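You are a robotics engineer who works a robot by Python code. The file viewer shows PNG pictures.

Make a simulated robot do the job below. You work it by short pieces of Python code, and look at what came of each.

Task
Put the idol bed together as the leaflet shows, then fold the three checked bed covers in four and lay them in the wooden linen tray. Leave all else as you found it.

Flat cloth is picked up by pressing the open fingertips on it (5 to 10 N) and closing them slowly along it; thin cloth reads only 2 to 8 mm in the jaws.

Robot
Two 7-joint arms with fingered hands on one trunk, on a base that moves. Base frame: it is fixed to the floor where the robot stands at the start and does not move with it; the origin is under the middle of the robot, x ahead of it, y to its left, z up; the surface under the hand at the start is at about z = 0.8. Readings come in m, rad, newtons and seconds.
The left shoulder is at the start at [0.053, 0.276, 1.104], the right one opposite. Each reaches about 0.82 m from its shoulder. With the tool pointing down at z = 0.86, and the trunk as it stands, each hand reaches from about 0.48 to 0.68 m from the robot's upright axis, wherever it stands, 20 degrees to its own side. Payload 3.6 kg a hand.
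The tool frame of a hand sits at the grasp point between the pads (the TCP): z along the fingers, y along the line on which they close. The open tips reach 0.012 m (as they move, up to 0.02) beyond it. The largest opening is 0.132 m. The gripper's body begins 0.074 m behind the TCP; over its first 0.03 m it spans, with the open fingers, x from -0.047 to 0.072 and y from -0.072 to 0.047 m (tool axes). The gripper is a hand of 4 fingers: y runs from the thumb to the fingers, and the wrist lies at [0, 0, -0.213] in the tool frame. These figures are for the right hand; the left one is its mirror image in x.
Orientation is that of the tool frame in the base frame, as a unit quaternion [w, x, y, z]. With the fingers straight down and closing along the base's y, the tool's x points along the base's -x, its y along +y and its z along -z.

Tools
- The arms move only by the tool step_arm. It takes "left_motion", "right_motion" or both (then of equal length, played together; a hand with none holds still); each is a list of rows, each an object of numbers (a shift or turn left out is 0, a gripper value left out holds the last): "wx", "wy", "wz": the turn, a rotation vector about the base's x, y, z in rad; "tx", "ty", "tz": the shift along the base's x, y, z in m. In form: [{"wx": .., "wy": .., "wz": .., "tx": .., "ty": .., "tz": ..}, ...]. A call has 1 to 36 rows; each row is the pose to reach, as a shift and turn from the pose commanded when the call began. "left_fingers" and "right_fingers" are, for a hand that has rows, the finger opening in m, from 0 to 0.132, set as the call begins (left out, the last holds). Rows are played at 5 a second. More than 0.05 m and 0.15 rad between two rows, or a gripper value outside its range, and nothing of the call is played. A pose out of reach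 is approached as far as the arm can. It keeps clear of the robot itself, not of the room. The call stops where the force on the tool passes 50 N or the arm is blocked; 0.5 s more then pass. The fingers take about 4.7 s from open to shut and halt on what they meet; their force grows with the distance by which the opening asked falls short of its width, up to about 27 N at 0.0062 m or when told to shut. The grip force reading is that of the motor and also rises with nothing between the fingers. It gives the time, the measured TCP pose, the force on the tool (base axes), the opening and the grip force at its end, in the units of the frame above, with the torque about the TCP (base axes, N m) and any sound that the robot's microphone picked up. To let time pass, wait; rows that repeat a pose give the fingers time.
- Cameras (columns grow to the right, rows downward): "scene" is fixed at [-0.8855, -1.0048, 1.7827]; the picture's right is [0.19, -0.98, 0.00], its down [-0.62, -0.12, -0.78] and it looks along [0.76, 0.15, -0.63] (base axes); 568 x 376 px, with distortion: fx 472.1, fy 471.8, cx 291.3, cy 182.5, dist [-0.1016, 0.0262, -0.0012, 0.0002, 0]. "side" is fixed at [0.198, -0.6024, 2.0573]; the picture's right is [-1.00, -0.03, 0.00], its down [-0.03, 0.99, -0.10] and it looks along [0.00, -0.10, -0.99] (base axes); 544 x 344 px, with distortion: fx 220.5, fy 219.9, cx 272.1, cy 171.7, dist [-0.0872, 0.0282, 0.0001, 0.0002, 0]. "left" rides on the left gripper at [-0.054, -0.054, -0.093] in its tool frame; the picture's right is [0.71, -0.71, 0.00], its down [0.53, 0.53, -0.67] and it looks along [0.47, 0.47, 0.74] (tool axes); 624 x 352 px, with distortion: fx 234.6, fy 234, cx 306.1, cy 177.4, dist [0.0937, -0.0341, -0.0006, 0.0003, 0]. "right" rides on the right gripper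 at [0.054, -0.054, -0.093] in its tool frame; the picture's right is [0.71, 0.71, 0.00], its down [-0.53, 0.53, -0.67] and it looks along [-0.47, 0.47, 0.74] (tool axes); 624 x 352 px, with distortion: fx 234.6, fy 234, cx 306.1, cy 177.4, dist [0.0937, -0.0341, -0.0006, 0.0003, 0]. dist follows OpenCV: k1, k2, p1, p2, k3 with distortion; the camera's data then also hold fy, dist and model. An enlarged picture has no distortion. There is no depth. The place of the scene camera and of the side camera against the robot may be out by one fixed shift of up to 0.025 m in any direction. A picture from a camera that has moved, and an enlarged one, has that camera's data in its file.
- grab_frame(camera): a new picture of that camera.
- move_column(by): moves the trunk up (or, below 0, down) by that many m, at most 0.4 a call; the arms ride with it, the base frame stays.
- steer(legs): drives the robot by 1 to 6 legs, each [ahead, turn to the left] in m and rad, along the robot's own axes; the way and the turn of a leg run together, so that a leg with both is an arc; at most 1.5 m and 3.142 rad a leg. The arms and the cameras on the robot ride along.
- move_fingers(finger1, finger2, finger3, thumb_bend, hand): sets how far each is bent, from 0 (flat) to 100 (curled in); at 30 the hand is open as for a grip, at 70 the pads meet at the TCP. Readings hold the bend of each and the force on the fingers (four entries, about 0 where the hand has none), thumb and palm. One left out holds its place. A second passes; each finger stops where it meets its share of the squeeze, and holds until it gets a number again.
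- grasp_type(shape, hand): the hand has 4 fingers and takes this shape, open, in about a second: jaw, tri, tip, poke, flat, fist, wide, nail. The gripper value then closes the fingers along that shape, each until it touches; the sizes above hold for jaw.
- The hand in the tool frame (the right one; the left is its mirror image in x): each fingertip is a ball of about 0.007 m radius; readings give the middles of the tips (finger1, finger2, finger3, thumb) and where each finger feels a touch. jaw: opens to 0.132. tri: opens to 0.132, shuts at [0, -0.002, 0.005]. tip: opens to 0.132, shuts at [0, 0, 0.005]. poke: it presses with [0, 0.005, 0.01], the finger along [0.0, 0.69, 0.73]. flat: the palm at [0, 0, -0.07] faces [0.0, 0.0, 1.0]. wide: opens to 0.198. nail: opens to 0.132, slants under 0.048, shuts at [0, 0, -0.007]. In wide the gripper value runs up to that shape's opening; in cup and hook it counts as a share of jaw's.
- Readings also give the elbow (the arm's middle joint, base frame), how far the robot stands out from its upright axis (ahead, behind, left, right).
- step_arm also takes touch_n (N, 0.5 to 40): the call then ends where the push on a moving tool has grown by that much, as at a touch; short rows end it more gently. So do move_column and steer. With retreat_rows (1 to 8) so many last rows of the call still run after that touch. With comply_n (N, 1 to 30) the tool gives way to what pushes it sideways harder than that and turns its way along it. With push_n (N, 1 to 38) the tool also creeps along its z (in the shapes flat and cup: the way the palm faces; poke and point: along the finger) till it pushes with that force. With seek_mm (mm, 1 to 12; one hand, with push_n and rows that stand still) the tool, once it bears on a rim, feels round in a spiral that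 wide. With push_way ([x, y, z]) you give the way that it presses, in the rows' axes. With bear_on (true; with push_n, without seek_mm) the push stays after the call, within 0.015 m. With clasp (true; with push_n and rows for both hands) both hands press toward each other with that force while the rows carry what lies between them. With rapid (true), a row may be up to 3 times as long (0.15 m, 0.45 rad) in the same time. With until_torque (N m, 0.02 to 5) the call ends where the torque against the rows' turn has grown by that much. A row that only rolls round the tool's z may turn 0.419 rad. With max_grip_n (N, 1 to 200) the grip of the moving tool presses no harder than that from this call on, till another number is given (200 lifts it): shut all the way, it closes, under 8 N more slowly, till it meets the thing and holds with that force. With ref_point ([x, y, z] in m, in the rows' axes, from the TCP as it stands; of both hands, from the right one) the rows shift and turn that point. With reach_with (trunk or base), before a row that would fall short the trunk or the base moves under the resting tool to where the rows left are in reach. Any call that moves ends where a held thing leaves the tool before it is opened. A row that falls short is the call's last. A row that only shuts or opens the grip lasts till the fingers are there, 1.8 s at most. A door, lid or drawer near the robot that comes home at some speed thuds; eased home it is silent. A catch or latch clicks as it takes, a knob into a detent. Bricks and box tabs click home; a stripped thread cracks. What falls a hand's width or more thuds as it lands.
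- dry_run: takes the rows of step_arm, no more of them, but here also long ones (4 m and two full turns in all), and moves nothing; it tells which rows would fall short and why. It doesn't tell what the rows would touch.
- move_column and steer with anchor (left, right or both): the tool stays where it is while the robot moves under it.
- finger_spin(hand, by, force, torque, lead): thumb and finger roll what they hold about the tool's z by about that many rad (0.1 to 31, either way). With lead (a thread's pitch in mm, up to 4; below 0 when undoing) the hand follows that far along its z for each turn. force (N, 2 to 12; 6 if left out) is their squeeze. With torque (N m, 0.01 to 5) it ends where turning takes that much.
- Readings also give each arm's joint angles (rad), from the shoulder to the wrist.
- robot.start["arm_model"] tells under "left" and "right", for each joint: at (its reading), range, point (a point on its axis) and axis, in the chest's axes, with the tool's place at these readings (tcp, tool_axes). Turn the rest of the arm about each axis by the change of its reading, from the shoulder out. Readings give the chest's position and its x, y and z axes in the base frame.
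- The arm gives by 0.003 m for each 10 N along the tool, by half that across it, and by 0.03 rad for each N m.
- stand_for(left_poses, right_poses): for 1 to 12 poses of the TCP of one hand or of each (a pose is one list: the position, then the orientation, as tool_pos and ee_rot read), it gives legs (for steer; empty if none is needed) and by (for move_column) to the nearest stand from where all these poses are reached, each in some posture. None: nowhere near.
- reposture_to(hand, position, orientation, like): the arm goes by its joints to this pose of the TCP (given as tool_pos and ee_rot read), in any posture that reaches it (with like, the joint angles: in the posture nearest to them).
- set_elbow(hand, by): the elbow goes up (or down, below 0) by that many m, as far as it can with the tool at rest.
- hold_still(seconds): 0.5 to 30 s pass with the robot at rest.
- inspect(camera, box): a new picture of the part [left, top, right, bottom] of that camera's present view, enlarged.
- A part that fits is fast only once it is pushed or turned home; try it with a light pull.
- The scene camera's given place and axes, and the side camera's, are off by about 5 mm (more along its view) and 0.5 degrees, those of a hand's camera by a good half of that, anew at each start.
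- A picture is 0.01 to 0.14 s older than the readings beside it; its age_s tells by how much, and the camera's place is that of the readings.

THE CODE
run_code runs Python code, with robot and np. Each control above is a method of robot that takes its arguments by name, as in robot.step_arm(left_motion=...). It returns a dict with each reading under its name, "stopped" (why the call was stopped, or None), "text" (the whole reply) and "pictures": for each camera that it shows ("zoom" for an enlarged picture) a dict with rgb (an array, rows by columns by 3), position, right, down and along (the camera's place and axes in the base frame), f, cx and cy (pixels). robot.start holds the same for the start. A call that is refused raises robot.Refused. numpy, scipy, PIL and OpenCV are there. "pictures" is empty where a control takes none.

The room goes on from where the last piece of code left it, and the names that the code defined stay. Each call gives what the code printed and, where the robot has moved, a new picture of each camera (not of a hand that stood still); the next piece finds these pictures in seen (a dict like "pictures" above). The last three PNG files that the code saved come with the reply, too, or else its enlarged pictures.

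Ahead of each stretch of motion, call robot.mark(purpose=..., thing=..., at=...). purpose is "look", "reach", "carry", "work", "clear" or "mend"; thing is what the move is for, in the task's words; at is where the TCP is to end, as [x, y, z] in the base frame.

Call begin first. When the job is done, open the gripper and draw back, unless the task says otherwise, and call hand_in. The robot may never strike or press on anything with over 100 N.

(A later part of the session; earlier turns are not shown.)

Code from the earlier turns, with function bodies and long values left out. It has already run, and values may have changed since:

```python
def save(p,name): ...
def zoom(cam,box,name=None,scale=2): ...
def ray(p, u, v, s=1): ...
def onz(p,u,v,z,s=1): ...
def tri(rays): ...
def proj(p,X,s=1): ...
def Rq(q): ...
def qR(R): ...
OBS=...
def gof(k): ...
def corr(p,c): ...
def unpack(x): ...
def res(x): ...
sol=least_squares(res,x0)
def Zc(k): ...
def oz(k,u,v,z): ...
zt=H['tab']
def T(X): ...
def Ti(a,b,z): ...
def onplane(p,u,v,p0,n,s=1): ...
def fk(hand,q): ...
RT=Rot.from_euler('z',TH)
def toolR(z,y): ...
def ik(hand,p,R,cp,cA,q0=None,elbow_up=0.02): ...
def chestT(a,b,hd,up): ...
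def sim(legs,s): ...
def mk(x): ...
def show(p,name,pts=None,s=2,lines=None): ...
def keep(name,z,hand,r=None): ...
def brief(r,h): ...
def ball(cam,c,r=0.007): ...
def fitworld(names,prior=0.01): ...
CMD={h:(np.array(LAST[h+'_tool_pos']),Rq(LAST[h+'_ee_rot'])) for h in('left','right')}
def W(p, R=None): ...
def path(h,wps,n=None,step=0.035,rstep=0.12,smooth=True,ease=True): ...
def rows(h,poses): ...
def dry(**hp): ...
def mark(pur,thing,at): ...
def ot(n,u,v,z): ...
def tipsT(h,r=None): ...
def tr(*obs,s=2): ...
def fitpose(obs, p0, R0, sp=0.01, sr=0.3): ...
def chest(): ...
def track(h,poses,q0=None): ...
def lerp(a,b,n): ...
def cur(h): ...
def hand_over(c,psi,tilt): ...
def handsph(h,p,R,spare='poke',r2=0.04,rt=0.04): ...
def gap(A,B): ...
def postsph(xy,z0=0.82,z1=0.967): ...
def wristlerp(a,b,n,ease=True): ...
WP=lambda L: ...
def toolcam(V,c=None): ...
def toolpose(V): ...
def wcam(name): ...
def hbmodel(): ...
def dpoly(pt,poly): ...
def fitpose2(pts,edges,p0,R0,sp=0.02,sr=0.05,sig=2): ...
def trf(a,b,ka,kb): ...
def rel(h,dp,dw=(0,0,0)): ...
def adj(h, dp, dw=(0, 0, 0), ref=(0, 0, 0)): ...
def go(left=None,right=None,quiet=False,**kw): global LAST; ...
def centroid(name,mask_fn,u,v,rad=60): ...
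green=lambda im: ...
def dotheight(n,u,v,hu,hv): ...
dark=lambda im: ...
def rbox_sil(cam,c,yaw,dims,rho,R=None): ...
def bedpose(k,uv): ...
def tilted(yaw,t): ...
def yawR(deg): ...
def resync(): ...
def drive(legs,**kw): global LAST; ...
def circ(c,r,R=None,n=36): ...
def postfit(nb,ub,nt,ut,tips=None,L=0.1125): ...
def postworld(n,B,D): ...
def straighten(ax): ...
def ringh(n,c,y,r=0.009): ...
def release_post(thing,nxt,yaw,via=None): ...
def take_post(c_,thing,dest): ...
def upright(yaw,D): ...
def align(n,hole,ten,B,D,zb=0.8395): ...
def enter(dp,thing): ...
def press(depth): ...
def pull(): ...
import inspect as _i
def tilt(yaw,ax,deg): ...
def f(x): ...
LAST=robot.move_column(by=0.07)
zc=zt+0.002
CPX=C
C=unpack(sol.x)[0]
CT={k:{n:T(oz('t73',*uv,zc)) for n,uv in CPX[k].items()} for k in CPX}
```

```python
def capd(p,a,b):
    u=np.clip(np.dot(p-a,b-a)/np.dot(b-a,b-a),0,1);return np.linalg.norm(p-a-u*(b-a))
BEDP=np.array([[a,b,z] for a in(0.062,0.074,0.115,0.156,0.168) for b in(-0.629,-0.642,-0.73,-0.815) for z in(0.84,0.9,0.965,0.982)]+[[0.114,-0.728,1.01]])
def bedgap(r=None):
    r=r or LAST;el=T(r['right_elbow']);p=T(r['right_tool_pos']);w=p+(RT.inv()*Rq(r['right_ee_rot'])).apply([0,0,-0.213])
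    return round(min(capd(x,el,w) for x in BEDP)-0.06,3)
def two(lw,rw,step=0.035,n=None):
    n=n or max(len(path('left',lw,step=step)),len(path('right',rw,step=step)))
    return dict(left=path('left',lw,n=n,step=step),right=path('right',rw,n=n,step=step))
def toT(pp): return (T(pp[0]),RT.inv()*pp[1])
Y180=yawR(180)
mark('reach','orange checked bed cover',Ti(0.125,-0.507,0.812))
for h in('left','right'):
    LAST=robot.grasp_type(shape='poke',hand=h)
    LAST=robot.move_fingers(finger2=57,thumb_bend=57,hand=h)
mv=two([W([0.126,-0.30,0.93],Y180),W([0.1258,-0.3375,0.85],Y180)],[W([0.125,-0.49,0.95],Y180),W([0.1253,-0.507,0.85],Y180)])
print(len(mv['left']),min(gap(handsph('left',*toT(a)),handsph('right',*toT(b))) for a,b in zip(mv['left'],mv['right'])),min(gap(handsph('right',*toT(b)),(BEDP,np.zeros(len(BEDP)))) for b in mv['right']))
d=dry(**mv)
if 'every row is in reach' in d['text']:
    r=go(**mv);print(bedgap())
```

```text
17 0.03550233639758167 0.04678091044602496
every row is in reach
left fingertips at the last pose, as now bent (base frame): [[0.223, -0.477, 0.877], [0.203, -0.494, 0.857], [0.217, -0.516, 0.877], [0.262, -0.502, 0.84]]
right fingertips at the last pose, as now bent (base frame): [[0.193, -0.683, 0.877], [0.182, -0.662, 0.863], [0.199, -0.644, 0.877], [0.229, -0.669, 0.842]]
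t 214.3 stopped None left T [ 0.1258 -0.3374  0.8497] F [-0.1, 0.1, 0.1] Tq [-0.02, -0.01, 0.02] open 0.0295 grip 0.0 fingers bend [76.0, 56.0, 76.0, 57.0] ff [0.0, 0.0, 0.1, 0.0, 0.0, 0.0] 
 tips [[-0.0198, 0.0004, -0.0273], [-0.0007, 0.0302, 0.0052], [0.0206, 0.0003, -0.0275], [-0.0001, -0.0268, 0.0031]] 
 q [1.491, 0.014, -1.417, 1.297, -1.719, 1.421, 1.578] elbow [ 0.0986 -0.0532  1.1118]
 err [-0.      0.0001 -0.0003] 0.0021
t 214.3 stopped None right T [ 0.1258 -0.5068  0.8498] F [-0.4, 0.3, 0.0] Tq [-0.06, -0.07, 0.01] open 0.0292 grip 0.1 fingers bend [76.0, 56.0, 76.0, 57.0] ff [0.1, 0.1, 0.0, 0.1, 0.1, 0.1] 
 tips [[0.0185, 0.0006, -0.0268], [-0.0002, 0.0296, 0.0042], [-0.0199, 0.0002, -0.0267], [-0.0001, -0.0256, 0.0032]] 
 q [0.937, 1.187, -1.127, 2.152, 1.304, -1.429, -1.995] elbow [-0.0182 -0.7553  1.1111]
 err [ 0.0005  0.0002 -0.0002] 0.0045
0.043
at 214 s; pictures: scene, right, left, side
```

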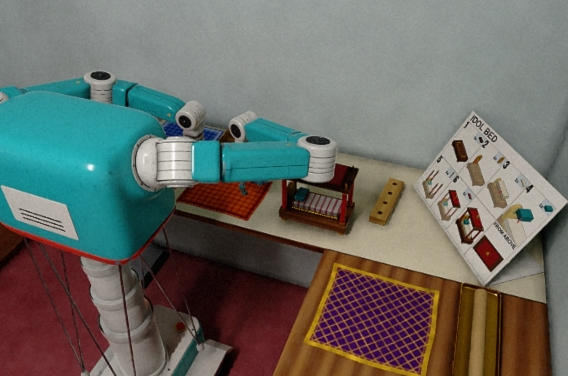

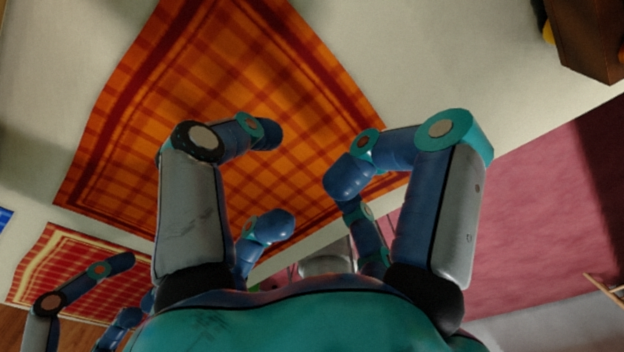

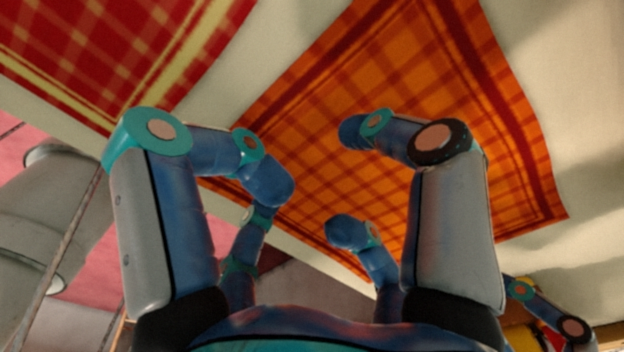

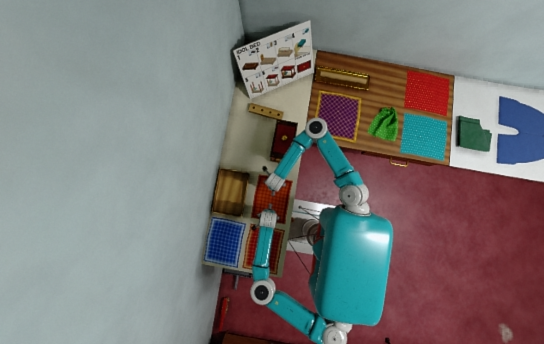

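```python
OFF={'right':np.array([0.0035,0.004]),'left':np.array([0.002,-0.008])}
def overlay(h,name,quad,z=0.801,extra=()):
    keep(name,zoom(h,[0,0,624,352]),h);cam=wcam(name)
    tp=tipsT(h);pts=[Ti(tp[i,0],tp[i,1],z) for i in(1,3)]+[Ti(*e) for e in extra]
    Q=[np.r_[np.array(q[:2])+OFF[h],z] for q in quad];Q=Q+[Q[0]]
    L=[np.array([Ti(*(Q[i]+(Q[i+1]-Q[i])*u)) for u in np.linspace(0,1,12)]) for i in range(len(Q)-1)]
    show(cam,name+'.png',pts,lines=L)
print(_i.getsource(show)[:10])
quad=[CT['or'][k] for k in('NL','FL','FR','NR')]
overlay('left','l75',quad);overlay('right','r75',quad)
print(tipsT('left'),tipsT('right'))
```

```text
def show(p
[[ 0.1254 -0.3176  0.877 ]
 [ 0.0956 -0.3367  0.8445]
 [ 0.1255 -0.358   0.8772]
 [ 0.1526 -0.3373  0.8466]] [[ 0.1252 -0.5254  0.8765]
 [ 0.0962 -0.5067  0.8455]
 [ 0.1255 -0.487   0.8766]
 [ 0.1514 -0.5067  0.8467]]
at 214 s; pictures: l75.png, r75.png
```

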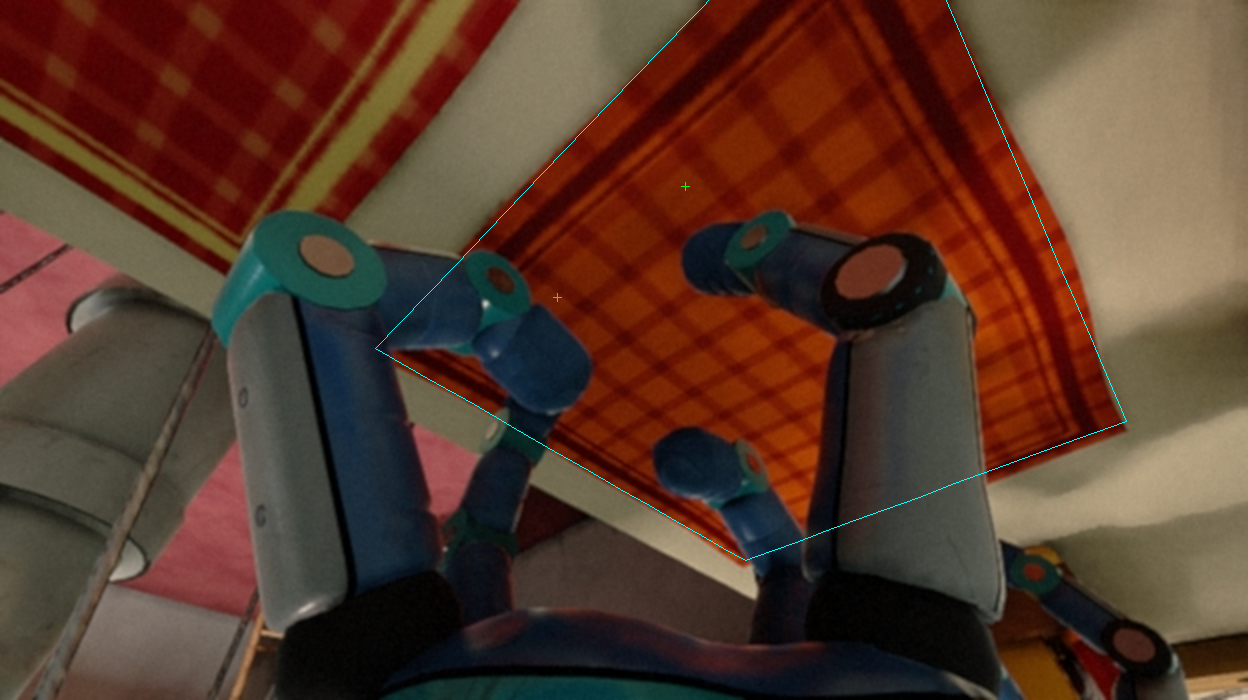

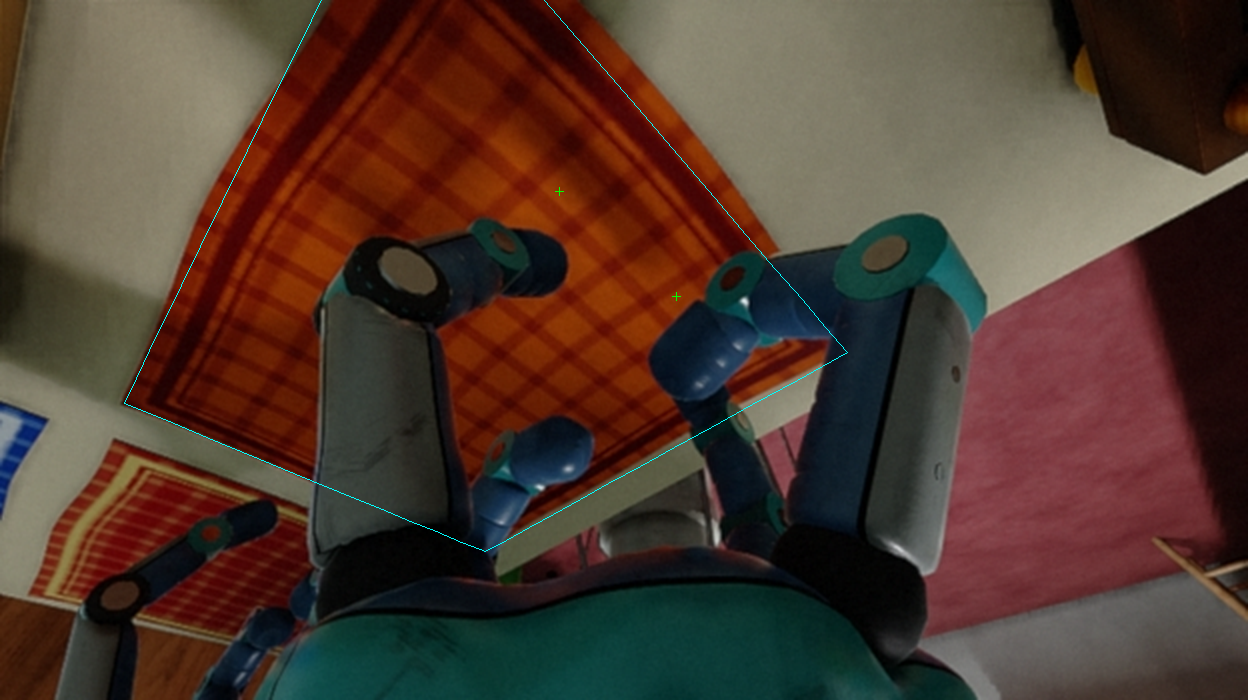

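```python
mv=two([W([0.1275,-0.3375,0.8175],Y180)],[W([0.1268,-0.507,0.8165],Y180)],n=4)
r=go(**mv,quiet=True)
print([ (r[h+'_force'],T(r[h+'_tool_pos'])) for h in('left','right')])
r=go(left=[CMD['left']]*5,right=[CMD['right']]*5,push_n=7)
print(bedgap())
keep('l76',zoom('left',[156,40,476,220],'l76.png'),'left');keep('r76',zoom('right',[146,40,466,220],'r76.png'),'right')
```

```text
[([-0.2, -0.3, 0.2], array([ 0.1279, -0.3372,  0.8172])), ([-0.2, 0.4, 0.0], array([ 0.1277, -0.5066,  0.8157]))]
t 216.7 stopped None left T [ 0.1267 -0.3378  0.8154] F [-0.5, -0.8, 6.9] Tq [0.06, 0.21, 0.02] open 0.0265 grip 0.0 fingers bend [76.0, 57.0, 76.0, 56.0] ff [0.0, 0.0, 0.0, 0.0, 0.1, 0.1] 
 tips [[-0.0198, 0.0004, -0.0273], [-0.0001, 0.0298, 0.0035], [0.0206, 0.0003, -0.0275], [0.0002, -0.0239, 0.0005]] 
 q [1.436, -0.017, -1.463, 1.232, -1.751, 1.367, 1.543] elbow [ 0.0921 -0.0571  1.0929]
 err [-0.0008 -0.0003 -0.0021] 0.0076
t 216.7 stopped None right T [ 0.1269 -0.5066  0.8118] F [-1.2, -0.4, 7.0] Tq [0.01, 0.21, 0.02] open 0.0292 grip 0.1 fingers bend [76.0, 57.0, 76.0, 57.0] ff [0.0, 0.0, 0.0, 0.0, 0.1, 0.0] 
 tips [[0.0185, 0.0006, -0.0268], [0.0003, 0.0289, 0.0037], [-0.0199, 0.0002, -0.0267], [-0.0001, -0.0256, 0.0032]] 
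 q [0.885, 1.136, -1.171, 2.087, 1.223, -1.381, -2.014] elbow [-0.018  -0.7501  1.0902]
 err [ 0.0001  0.0004 -0.0047] 0.0049
0.013
at 217 s; pictures: scene, right, left, side, l76.png, r76.png
```

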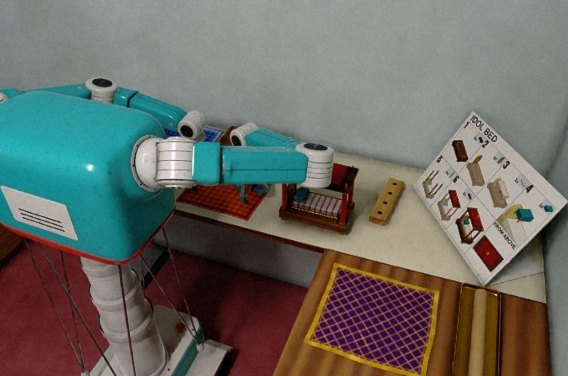

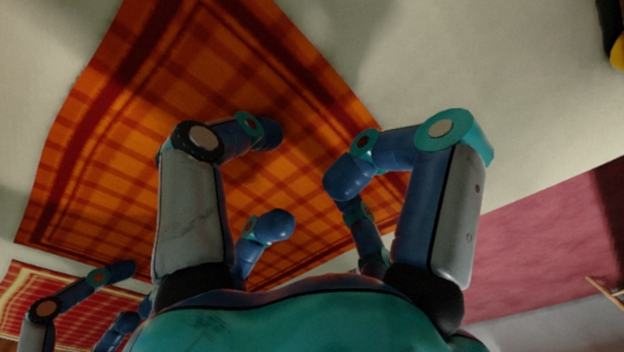

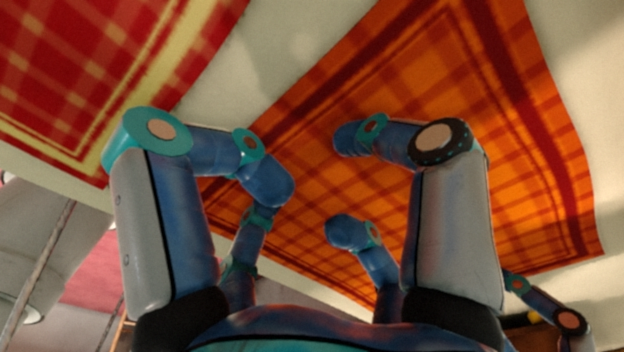

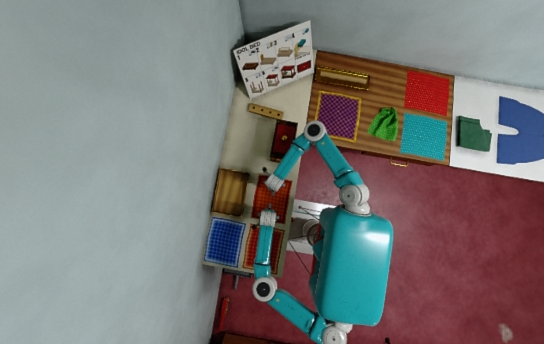

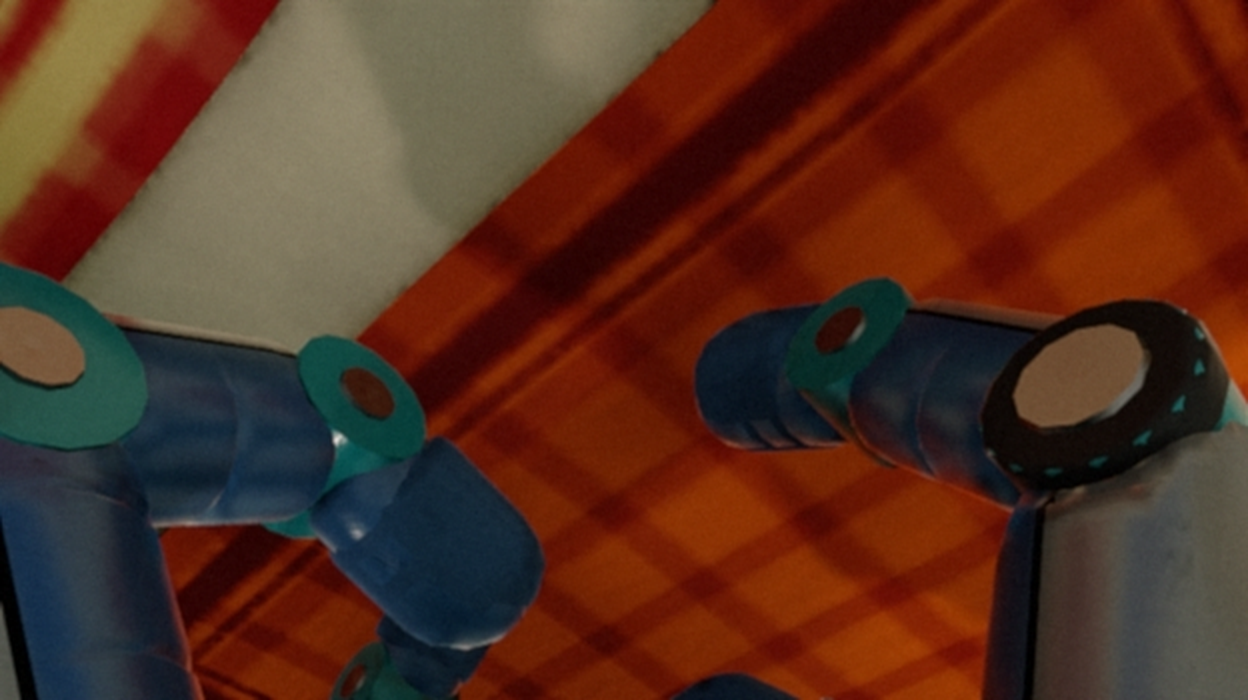

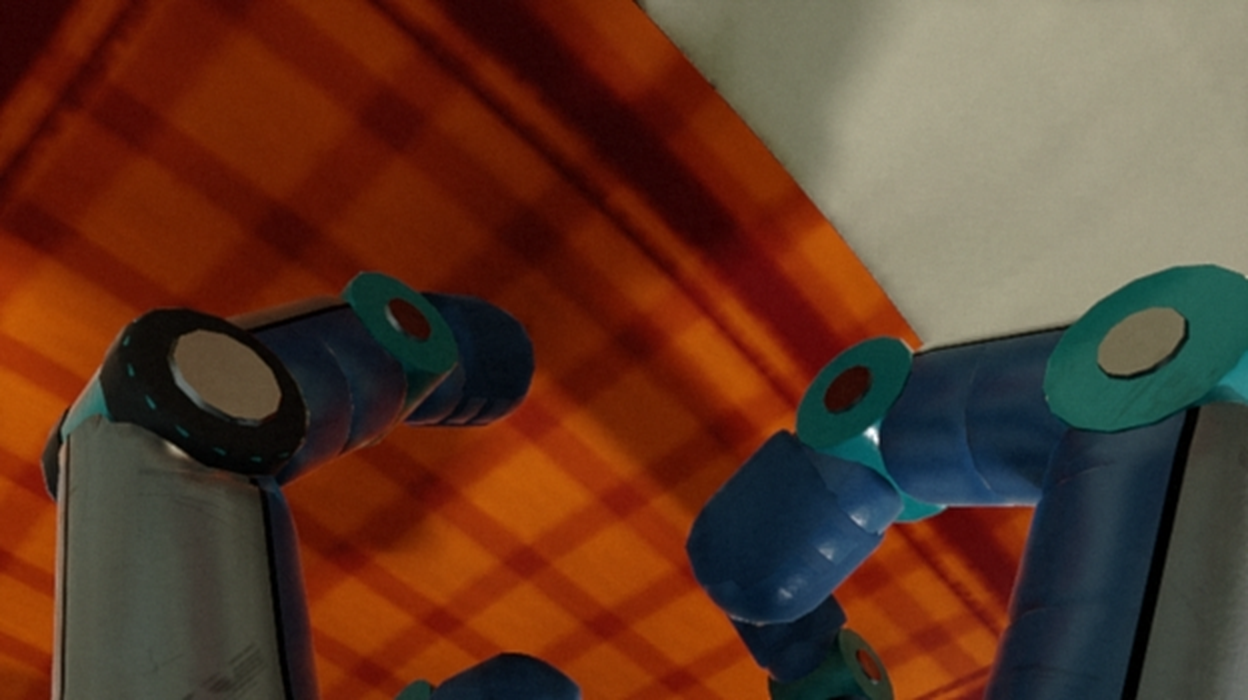

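```python
zoom('right',[20,235,180,352],'r77.png');zoom('left',[464,235,624,352],'l77.png');zoom('scene',[195,165,285,225],'s77.png')
print(LAST['text'])
```

```text
t: 216.7
left_tool_pos: [0.2204, -0.4967, 0.8154]
left_ee_rot: [-0.003, -0.655, 0.755, 0.002]
left_force: [-0.5, -0.8, 6.9]
left_mean force: [-0.5, 0.13, 5.12]
left_torque: [0.06, 0.21, 0.02]
left_opening: 0.0265
left_grip_force: 0.0
left_shape: fingers
left_bend: [76.0, 57.0, 76.0, 56.0]
left_finger forces: [0.0, 0.0, 0.0, 0.0, 0.1, 0.1]
left_fingertips: [[-0.0198, 0.0004, -0.0273], [-0.0001, 0.0298, 0.0035], [0.0206, 0.0003, -0.0275], [0.0002, -0.0239, 0.0005]]
left_joint angles: [1.436, -0.017, -1.463, 1.232, -1.751, 1.367, 1.543]
left_elbow: [0.2251, -0.214, 1.0929]
right_tool_pos: [0.1971, -0.6639, 0.8118]
right_ee_rot: [0.001, -0.657, 0.754, 0.002]
right_force: [-1.2, -0.4, 7.0]
right_mean force: [-0.73, -0.12, 4.28]
right_torque: [0.01, 0.21, 0.02]
right_opening: 0.0292
right_grip_force: 0.1
right_shape: fingers
right_bend: [76.0, 57.0, 76.0, 57.0]
right_finger forces: [0.0, 0.0, 0.0, 0.0, 0.1, 0.0]
right_fingertips: [[0.0185, 0.0006, -0.0268], [0.0003, 0.0289, 0.0037], [-0.0199, 0.0002, -0.0267], [-0.0001, -0.0256, 0.0032]]
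right_joint angles: [0.885, 1.136, -1.171, 2.087, 1.223, -1.381, -2.014]
right_elbow: [0.0198, -0.8849, 1.0902]
left joints allow a turn about the tool's z of: [4.538, -1.571]
right joints allow a turn about the tool's z of: [5.411, -1.047]
trunk travel left (down, up): [-0.431, 0.245]
robot x, y, heading: [-0.1269, -0.3317, -0.15]
stands out: [0.45, 0.26, 0.36, 0.59]
chest position: [-0.1191, -0.3337, 1.1545]
chest axes: [[0.9889, -0.146, -0.0264], [0.146, 0.9893, -0.0002], [0.0261, -0.0037, 0.9997]]
at 217 s; pictures: r77.png, l77.png, s77.png
```

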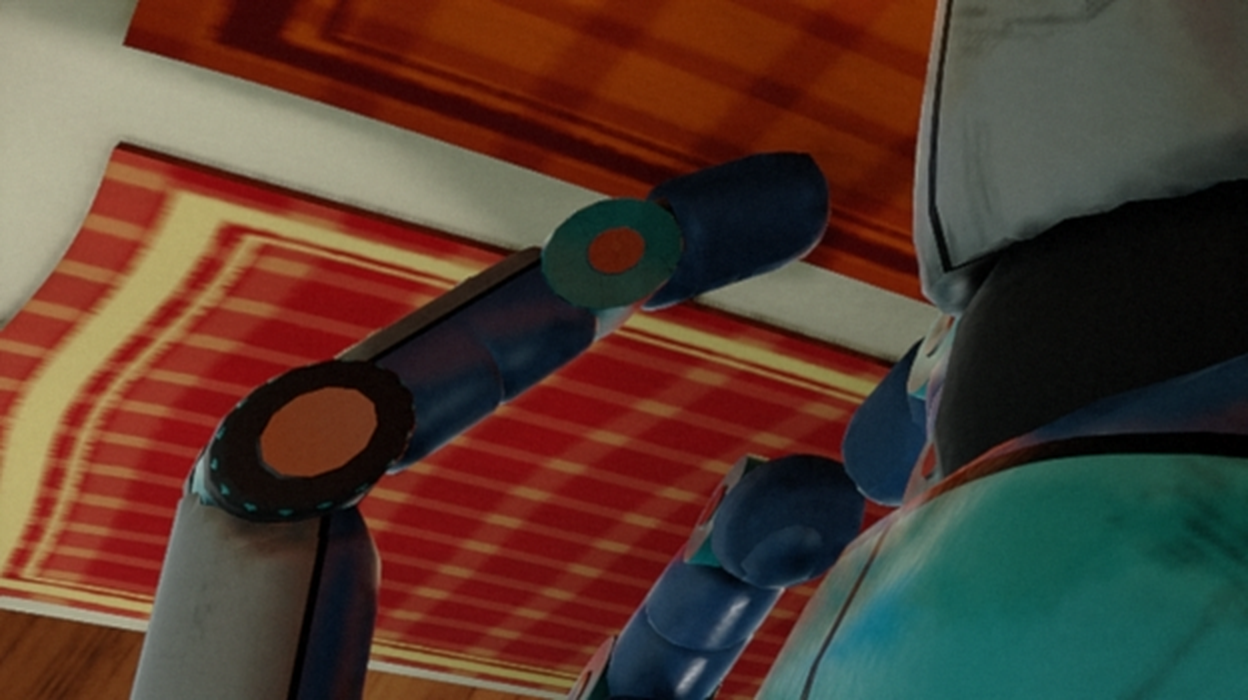

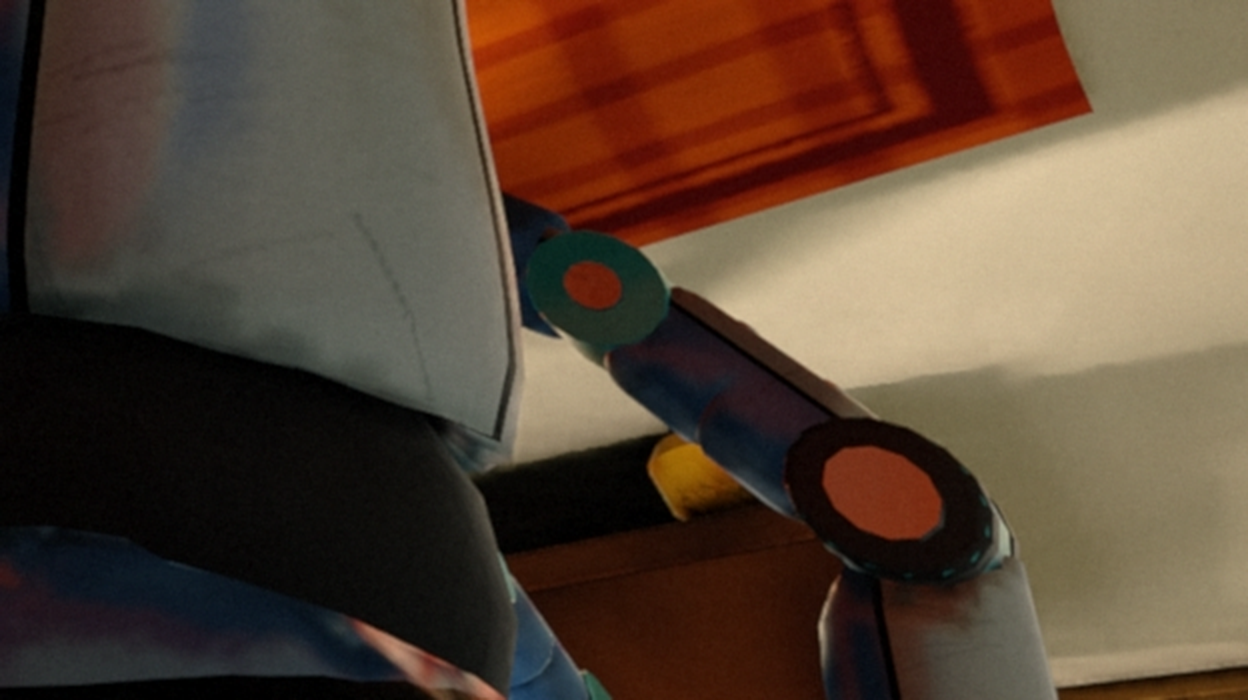

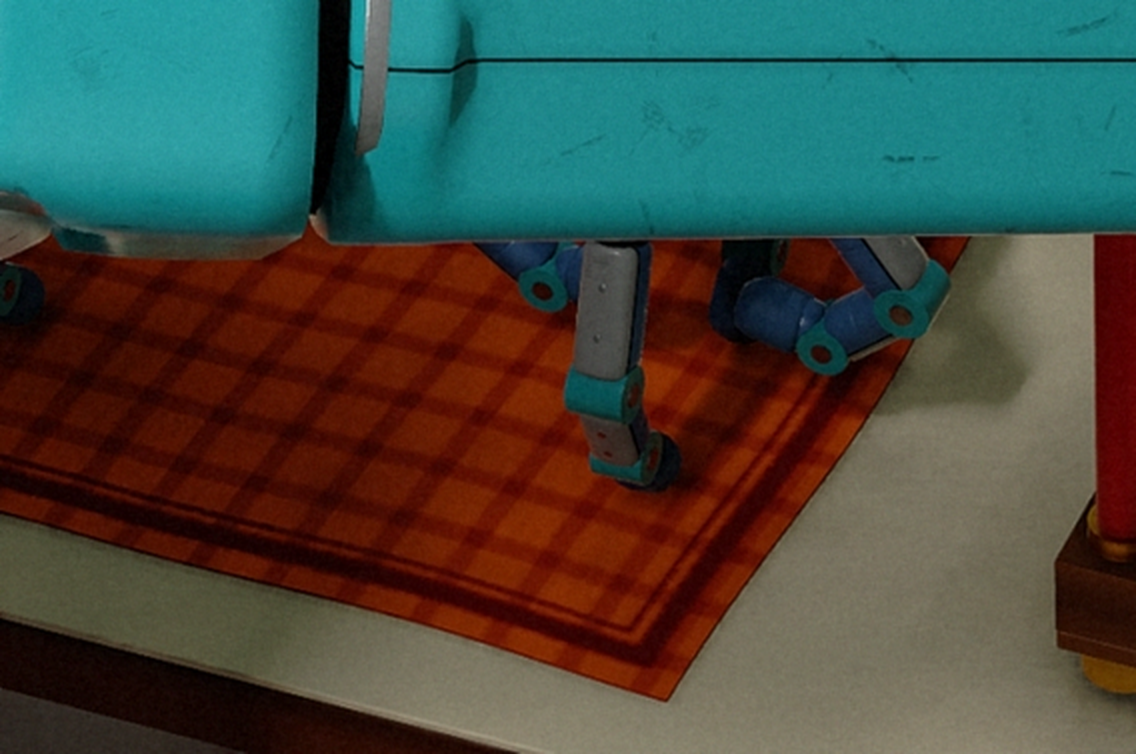

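```python
mark('work','orange checked bed cover: pinch up the middle line',CMD['right'][0])
L=[adj('left',[0,0,0],(0,3.4*u,0),(0,0.03,0.004)) for u in(0.5,1,1,1)]
R_=[adj('right',[0,0,0],(0,1.2*u,0),(0,0.03,0.004)) for u in(0.5,1,1,1)]
r=go(left=L,right=R_,push_n=7)
print(tipsT('left'),tipsT('right'))
```

```text
t 217.8 stopped None left T [ 0.1277 -0.3378  0.8139] F [-1.0, 1.0, 8.3] Tq [0.09, 0.15, -0.04] open 0.0265 grip 0.0 fingers bend [76.0, 57.0, 76.0, 56.0] ff [0.0, 0.0, 0.1, 0.0, 0.1, 0.0] 
 tips [[-0.0198, 0.0004, -0.0273], [-0.0001, 0.0298, 0.0035], [0.0206, 0.0003, -0.0275], [0.0002, -0.0239, 0.0005]] 
 q [1.422, -0.026, -1.443, 1.176, -1.703, 1.379, 1.487] elbow [ 0.0914 -0.0593  1.0889]
 err [ 0.0007 -0.0001  0.0003] 0.0059
t 217.8 stopped None right T [ 0.1272 -0.5065  0.8113] F [-0.5, -0.5, 5.1] Tq [-0.02, 0.12, 0.03] open 0.0288 grip 0.1 fingers bend [76.0, 57.0, 76.0, 57.0] ff [0.0, 0.1, 0.0, 0.0, 0.0, 0.0] 
 tips [[0.0185, 0.0006, -0.0268], [-0.0007, 0.0295, 0.0051], [-0.0199, 0.0002, -0.0267], [-0.0001, -0.0256, 0.0032]] 
 q [0.894, 1.126, -1.175, 2.068, 1.246, -1.395, -2.025] elbow [-0.0152 -0.7478  1.089 ]
 err [0.0002 0.     0.0001] 0.0052
[[ 0.1289 -0.318   0.8411]
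 [ 0.0977 -0.3379  0.8123]
 [ 0.1292 -0.3584  0.8414]
 [ 0.1515 -0.3379  0.8119]] [[ 0.1273 -0.525   0.8381]
 [ 0.0976 -0.5059  0.8069]
 [ 0.1276 -0.4866  0.838 ]
 [ 0.1527 -0.5064  0.8075]]
at 218 s; pictures: scene, left, side
```

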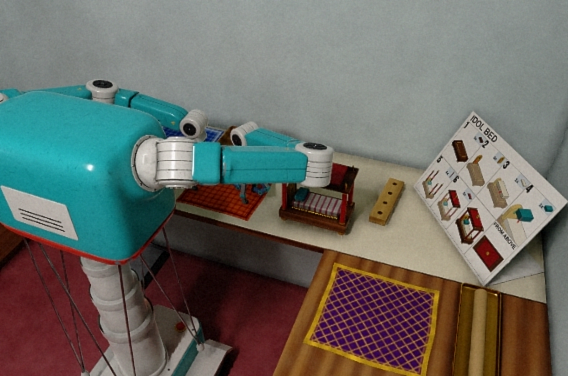

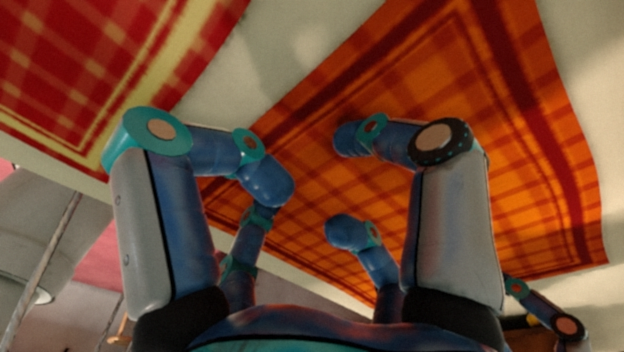

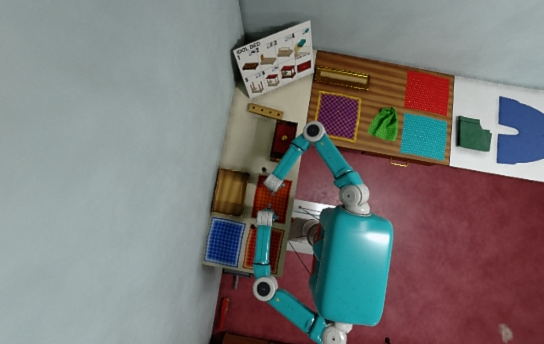

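```python
LAST=robot.move_fingers(finger2=72,thumb_bend=72,hand='right');brief(LAST,'right')
LAST=robot.move_fingers(finger2=72,thumb_bend=72,hand='left');brief(LAST,'left');brief(LAST,'right')
keep('l78',zoom('left',[156,40,476,220],'l78.png'),'left');keep('r78',zoom('right',[146,40,466,220],'r78.png'),'right');zoom('scene',[175,165,285,230],'s78.png');
```

```text
t 219.0 stopped None right T [ 0.1268 -0.5068  0.8111] F [-1.2, 0.5, 5.6] Tq [-0.03, 0.04, 0.0] open 0.0196 grip 0.0 fingers bend [76.0, 70.0, 76.0, 74.0] ff [0.1, 0.0, 0.0, 0.0, 0.0, 0.0] 
 tips [[0.0185, 0.0006, -0.0268], [-0.0002, 0.0082, 0.0039], [-0.0199, 0.0002, -0.0267], [-0.0004, -0.0015, 0.0024]] 
 q [0.892, 1.127, -1.175, 2.07, 1.244, -1.393, -2.025] elbow [-0.0152 -0.7478  1.089 ]
t 220.3 stopped None left T [ 0.1274 -0.3383  0.8152] F [-1.9, -0.1, 8.8] Tq [0.05, 0.19, 0.01] open 0.023 grip 0.1 fingers bend [76.0, 59.0, 76.0, 66.0] ff [0.1, 0.0, 0.0, 0.0, 0.0, 0.0] 
 tips [[-0.0198, 0.0004, -0.0273], [0.0002, 0.0254, 0.0059], [0.0206, 0.0003, -0.0275], [0.0001, -0.0129, 0.0032]] 
 q [1.426, -0.026, -1.442, 1.178, -1.703, 1.379, 1.489] elbow [ 0.0913 -0.0593  1.09  ]
t 220.3 stopped None right T [ 0.1266 -0.5067  0.8111] F [-1.1, 0.4, 5.6] Tq [-0.03, 0.02, 0.0] open 0.02 grip 0.1 fingers bend [76.0, 71.0, 76.0, 73.0] ff [0.0, 0.0, 0.0, 0.0, 0.0, 0.1] 
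 tips [[0.0185, 0.0006, -0.0268], [-0.0003, 0.0066, 0.0034], [-0.0199, 0.0002, -0.0267], [0.0002, -0.0028, 0.0019]] 
 q [0.892, 1.127, -1.175, 2.07, 1.243, -1.391, -2.025] elbow [-0.0152 -0.7478  1.089 ]
at 221 s; pictures: scene, right, left, side, l78.png, r78.png, s78.png
```

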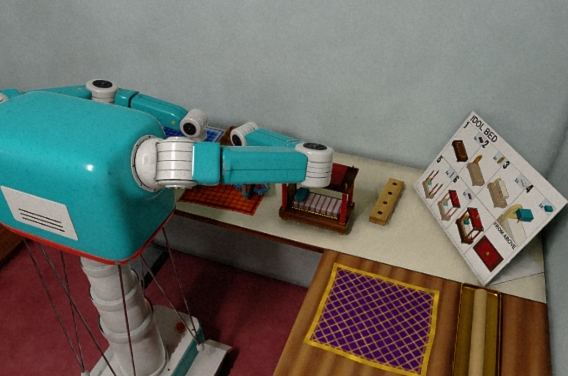

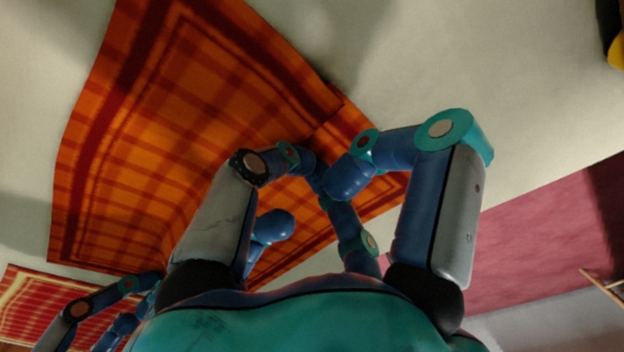

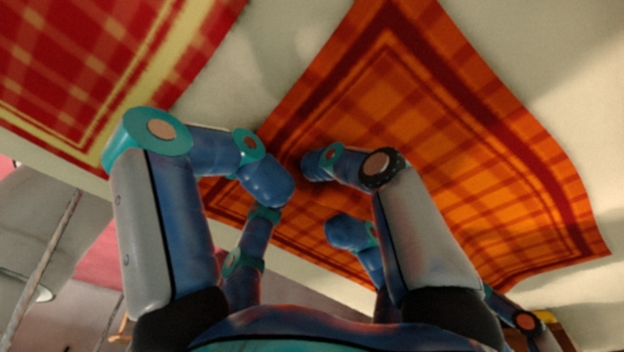

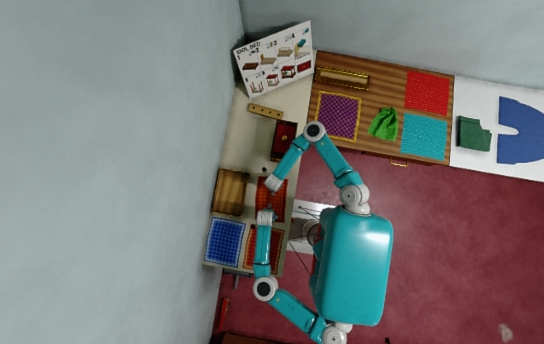

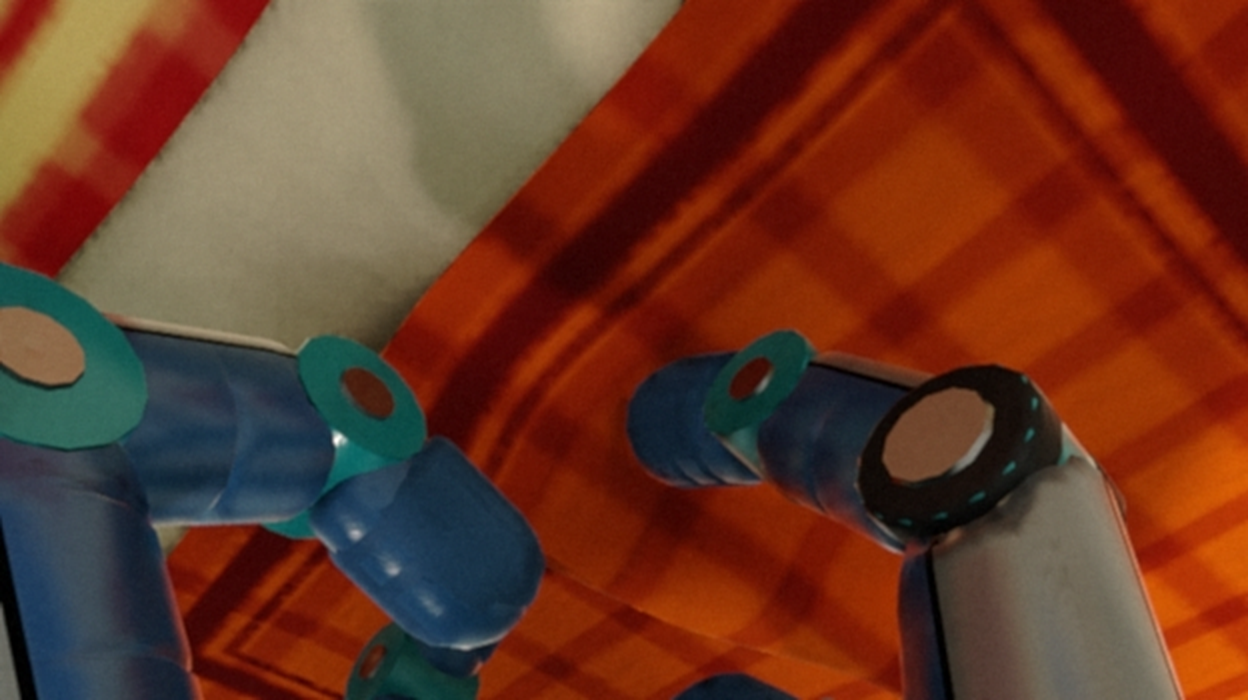

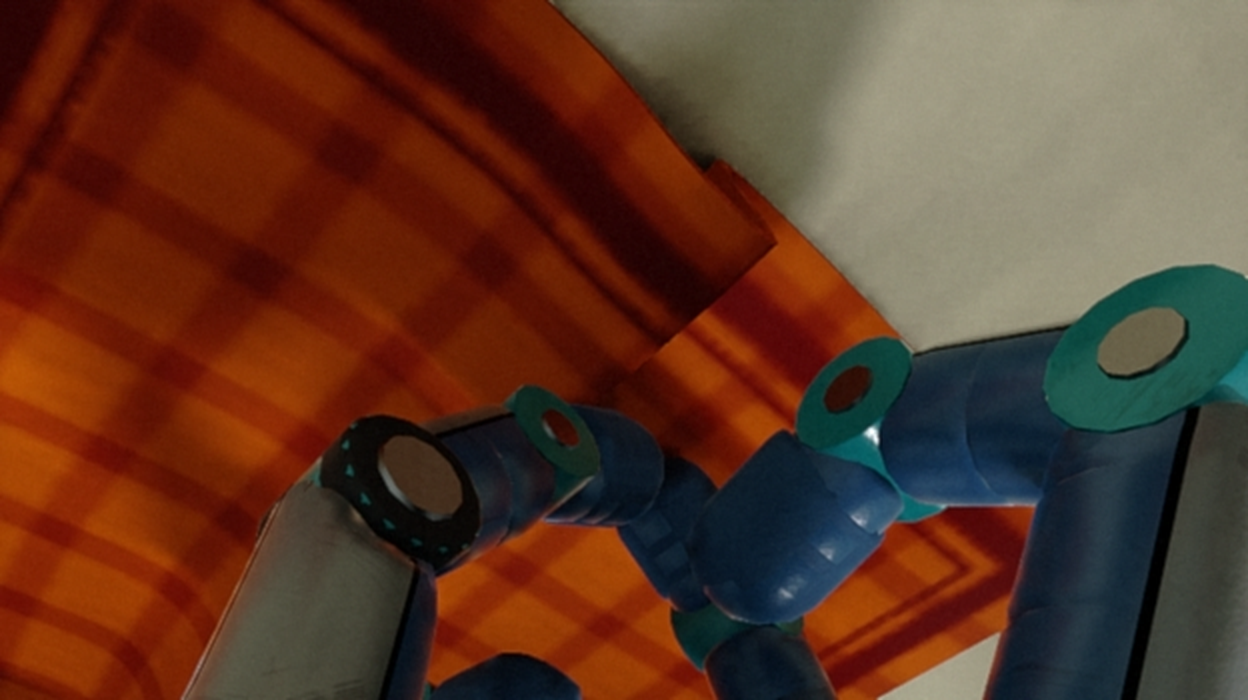

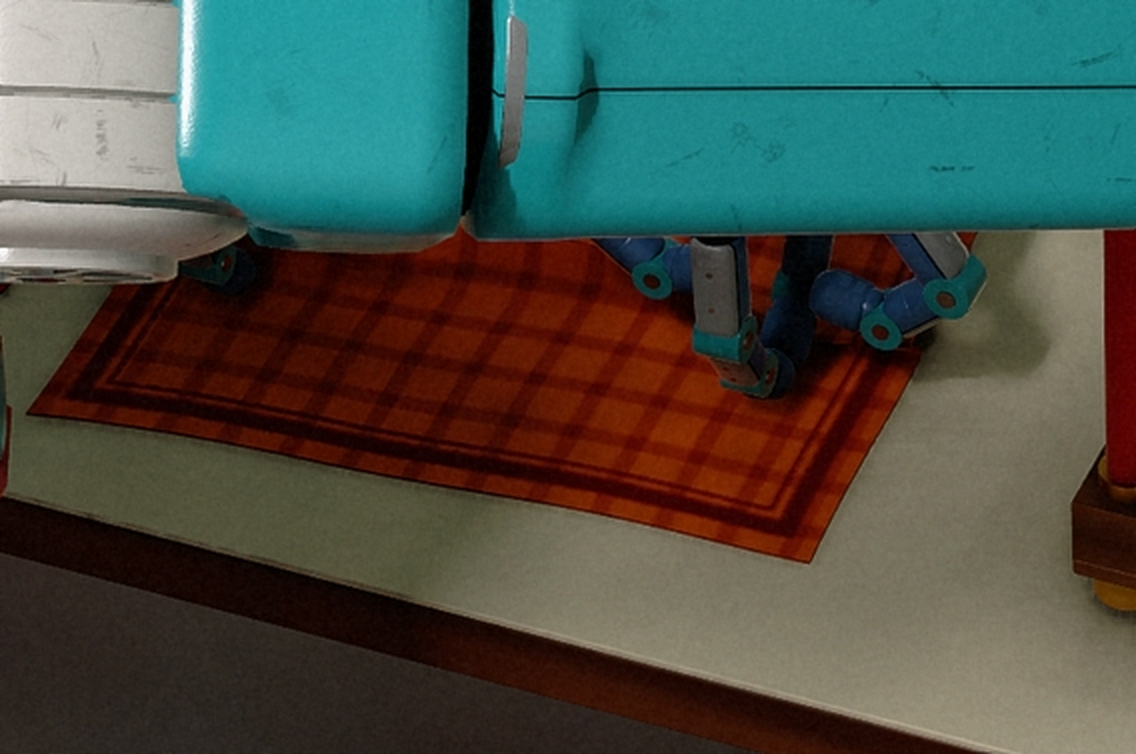

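```python
zoom('right',[270,120,374,210],'r79.png');zoom('left',[250,130,354,230],'l79.png');zoom('left',[440,200,624,330],'l80.png')
print(LAST['text'])
```

```text
t: 220.3
left_tool_pos: [0.221, -0.4973, 0.8152]
left_ee_rot: [-0.021, -0.658, 0.753, 0.022]
left_force: [-1.9, -0.1, 8.8]
left_mean force: [-0.63, 0.21, 8.57]
left_torque: [0.05, 0.19, 0.01]
left_opening: 0.023
left_grip_force: 0.1
left_shape: fingers
left_bend: [76.0, 59.0, 76.0, 66.0]
left_finger forces: [0.1, 0.0, 0.0, 0.0, 0.0, 0.0]
left_fingertips: [[-0.0198, 0.0004, -0.0273], [0.0002, 0.0254, 0.0059], [0.0206, 0.0003, -0.0275], [0.0001, -0.0129, 0.0032]]
left_joint angles: [1.426, -0.026, -1.442, 1.178, -1.703, 1.379, 1.489]
left_elbow: [0.224, -0.216, 1.09]
right_tool_pos: [0.1968, -0.664, 0.8111]
right_ee_rot: [-0.008, -0.657, 0.754, 0.007]
right_force: [-1.1, 0.4, 5.6]
right_mean force: [-1.19, 0.36, 5.71]
right_torque: [-0.03, 0.02, 0.0]
right_opening: 0.02
right_grip_force: 0.1
right_shape: fingers
right_bend: [76.0, 71.0, 76.0, 73.0]
right_finger forces: [0.0, 0.0, 0.0, 0.0, 0.0, 0.1]
right_fingertips: [[0.0185, 0.0006, -0.0268], [-0.0003, 0.0066, 0.0034], [-0.0199, 0.0002, -0.0267], [0.0002, -0.0028, 0.0019]]
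right_joint angles: [0.892, 1.127, -1.175, 2.07, 1.243, -1.391, -2.025]
right_elbow: [0.0229, -0.8831, 1.089]
trunk travel left (down, up): [-0.431, 0.245]
robot x, y, heading: [-0.1269, -0.3317, -0.15]
stands out: [0.45, 0.26, 0.36, 0.59]
chest position: [-0.1193, -0.3336, 1.1543]
chest axes: [[0.9889, -0.146, -0.0262], [0.1461, 0.9893, -0.0003], [0.026, -0.0036, 0.9997]]
at 221 s; pictures: r79.png, l79.png, l80.png
```

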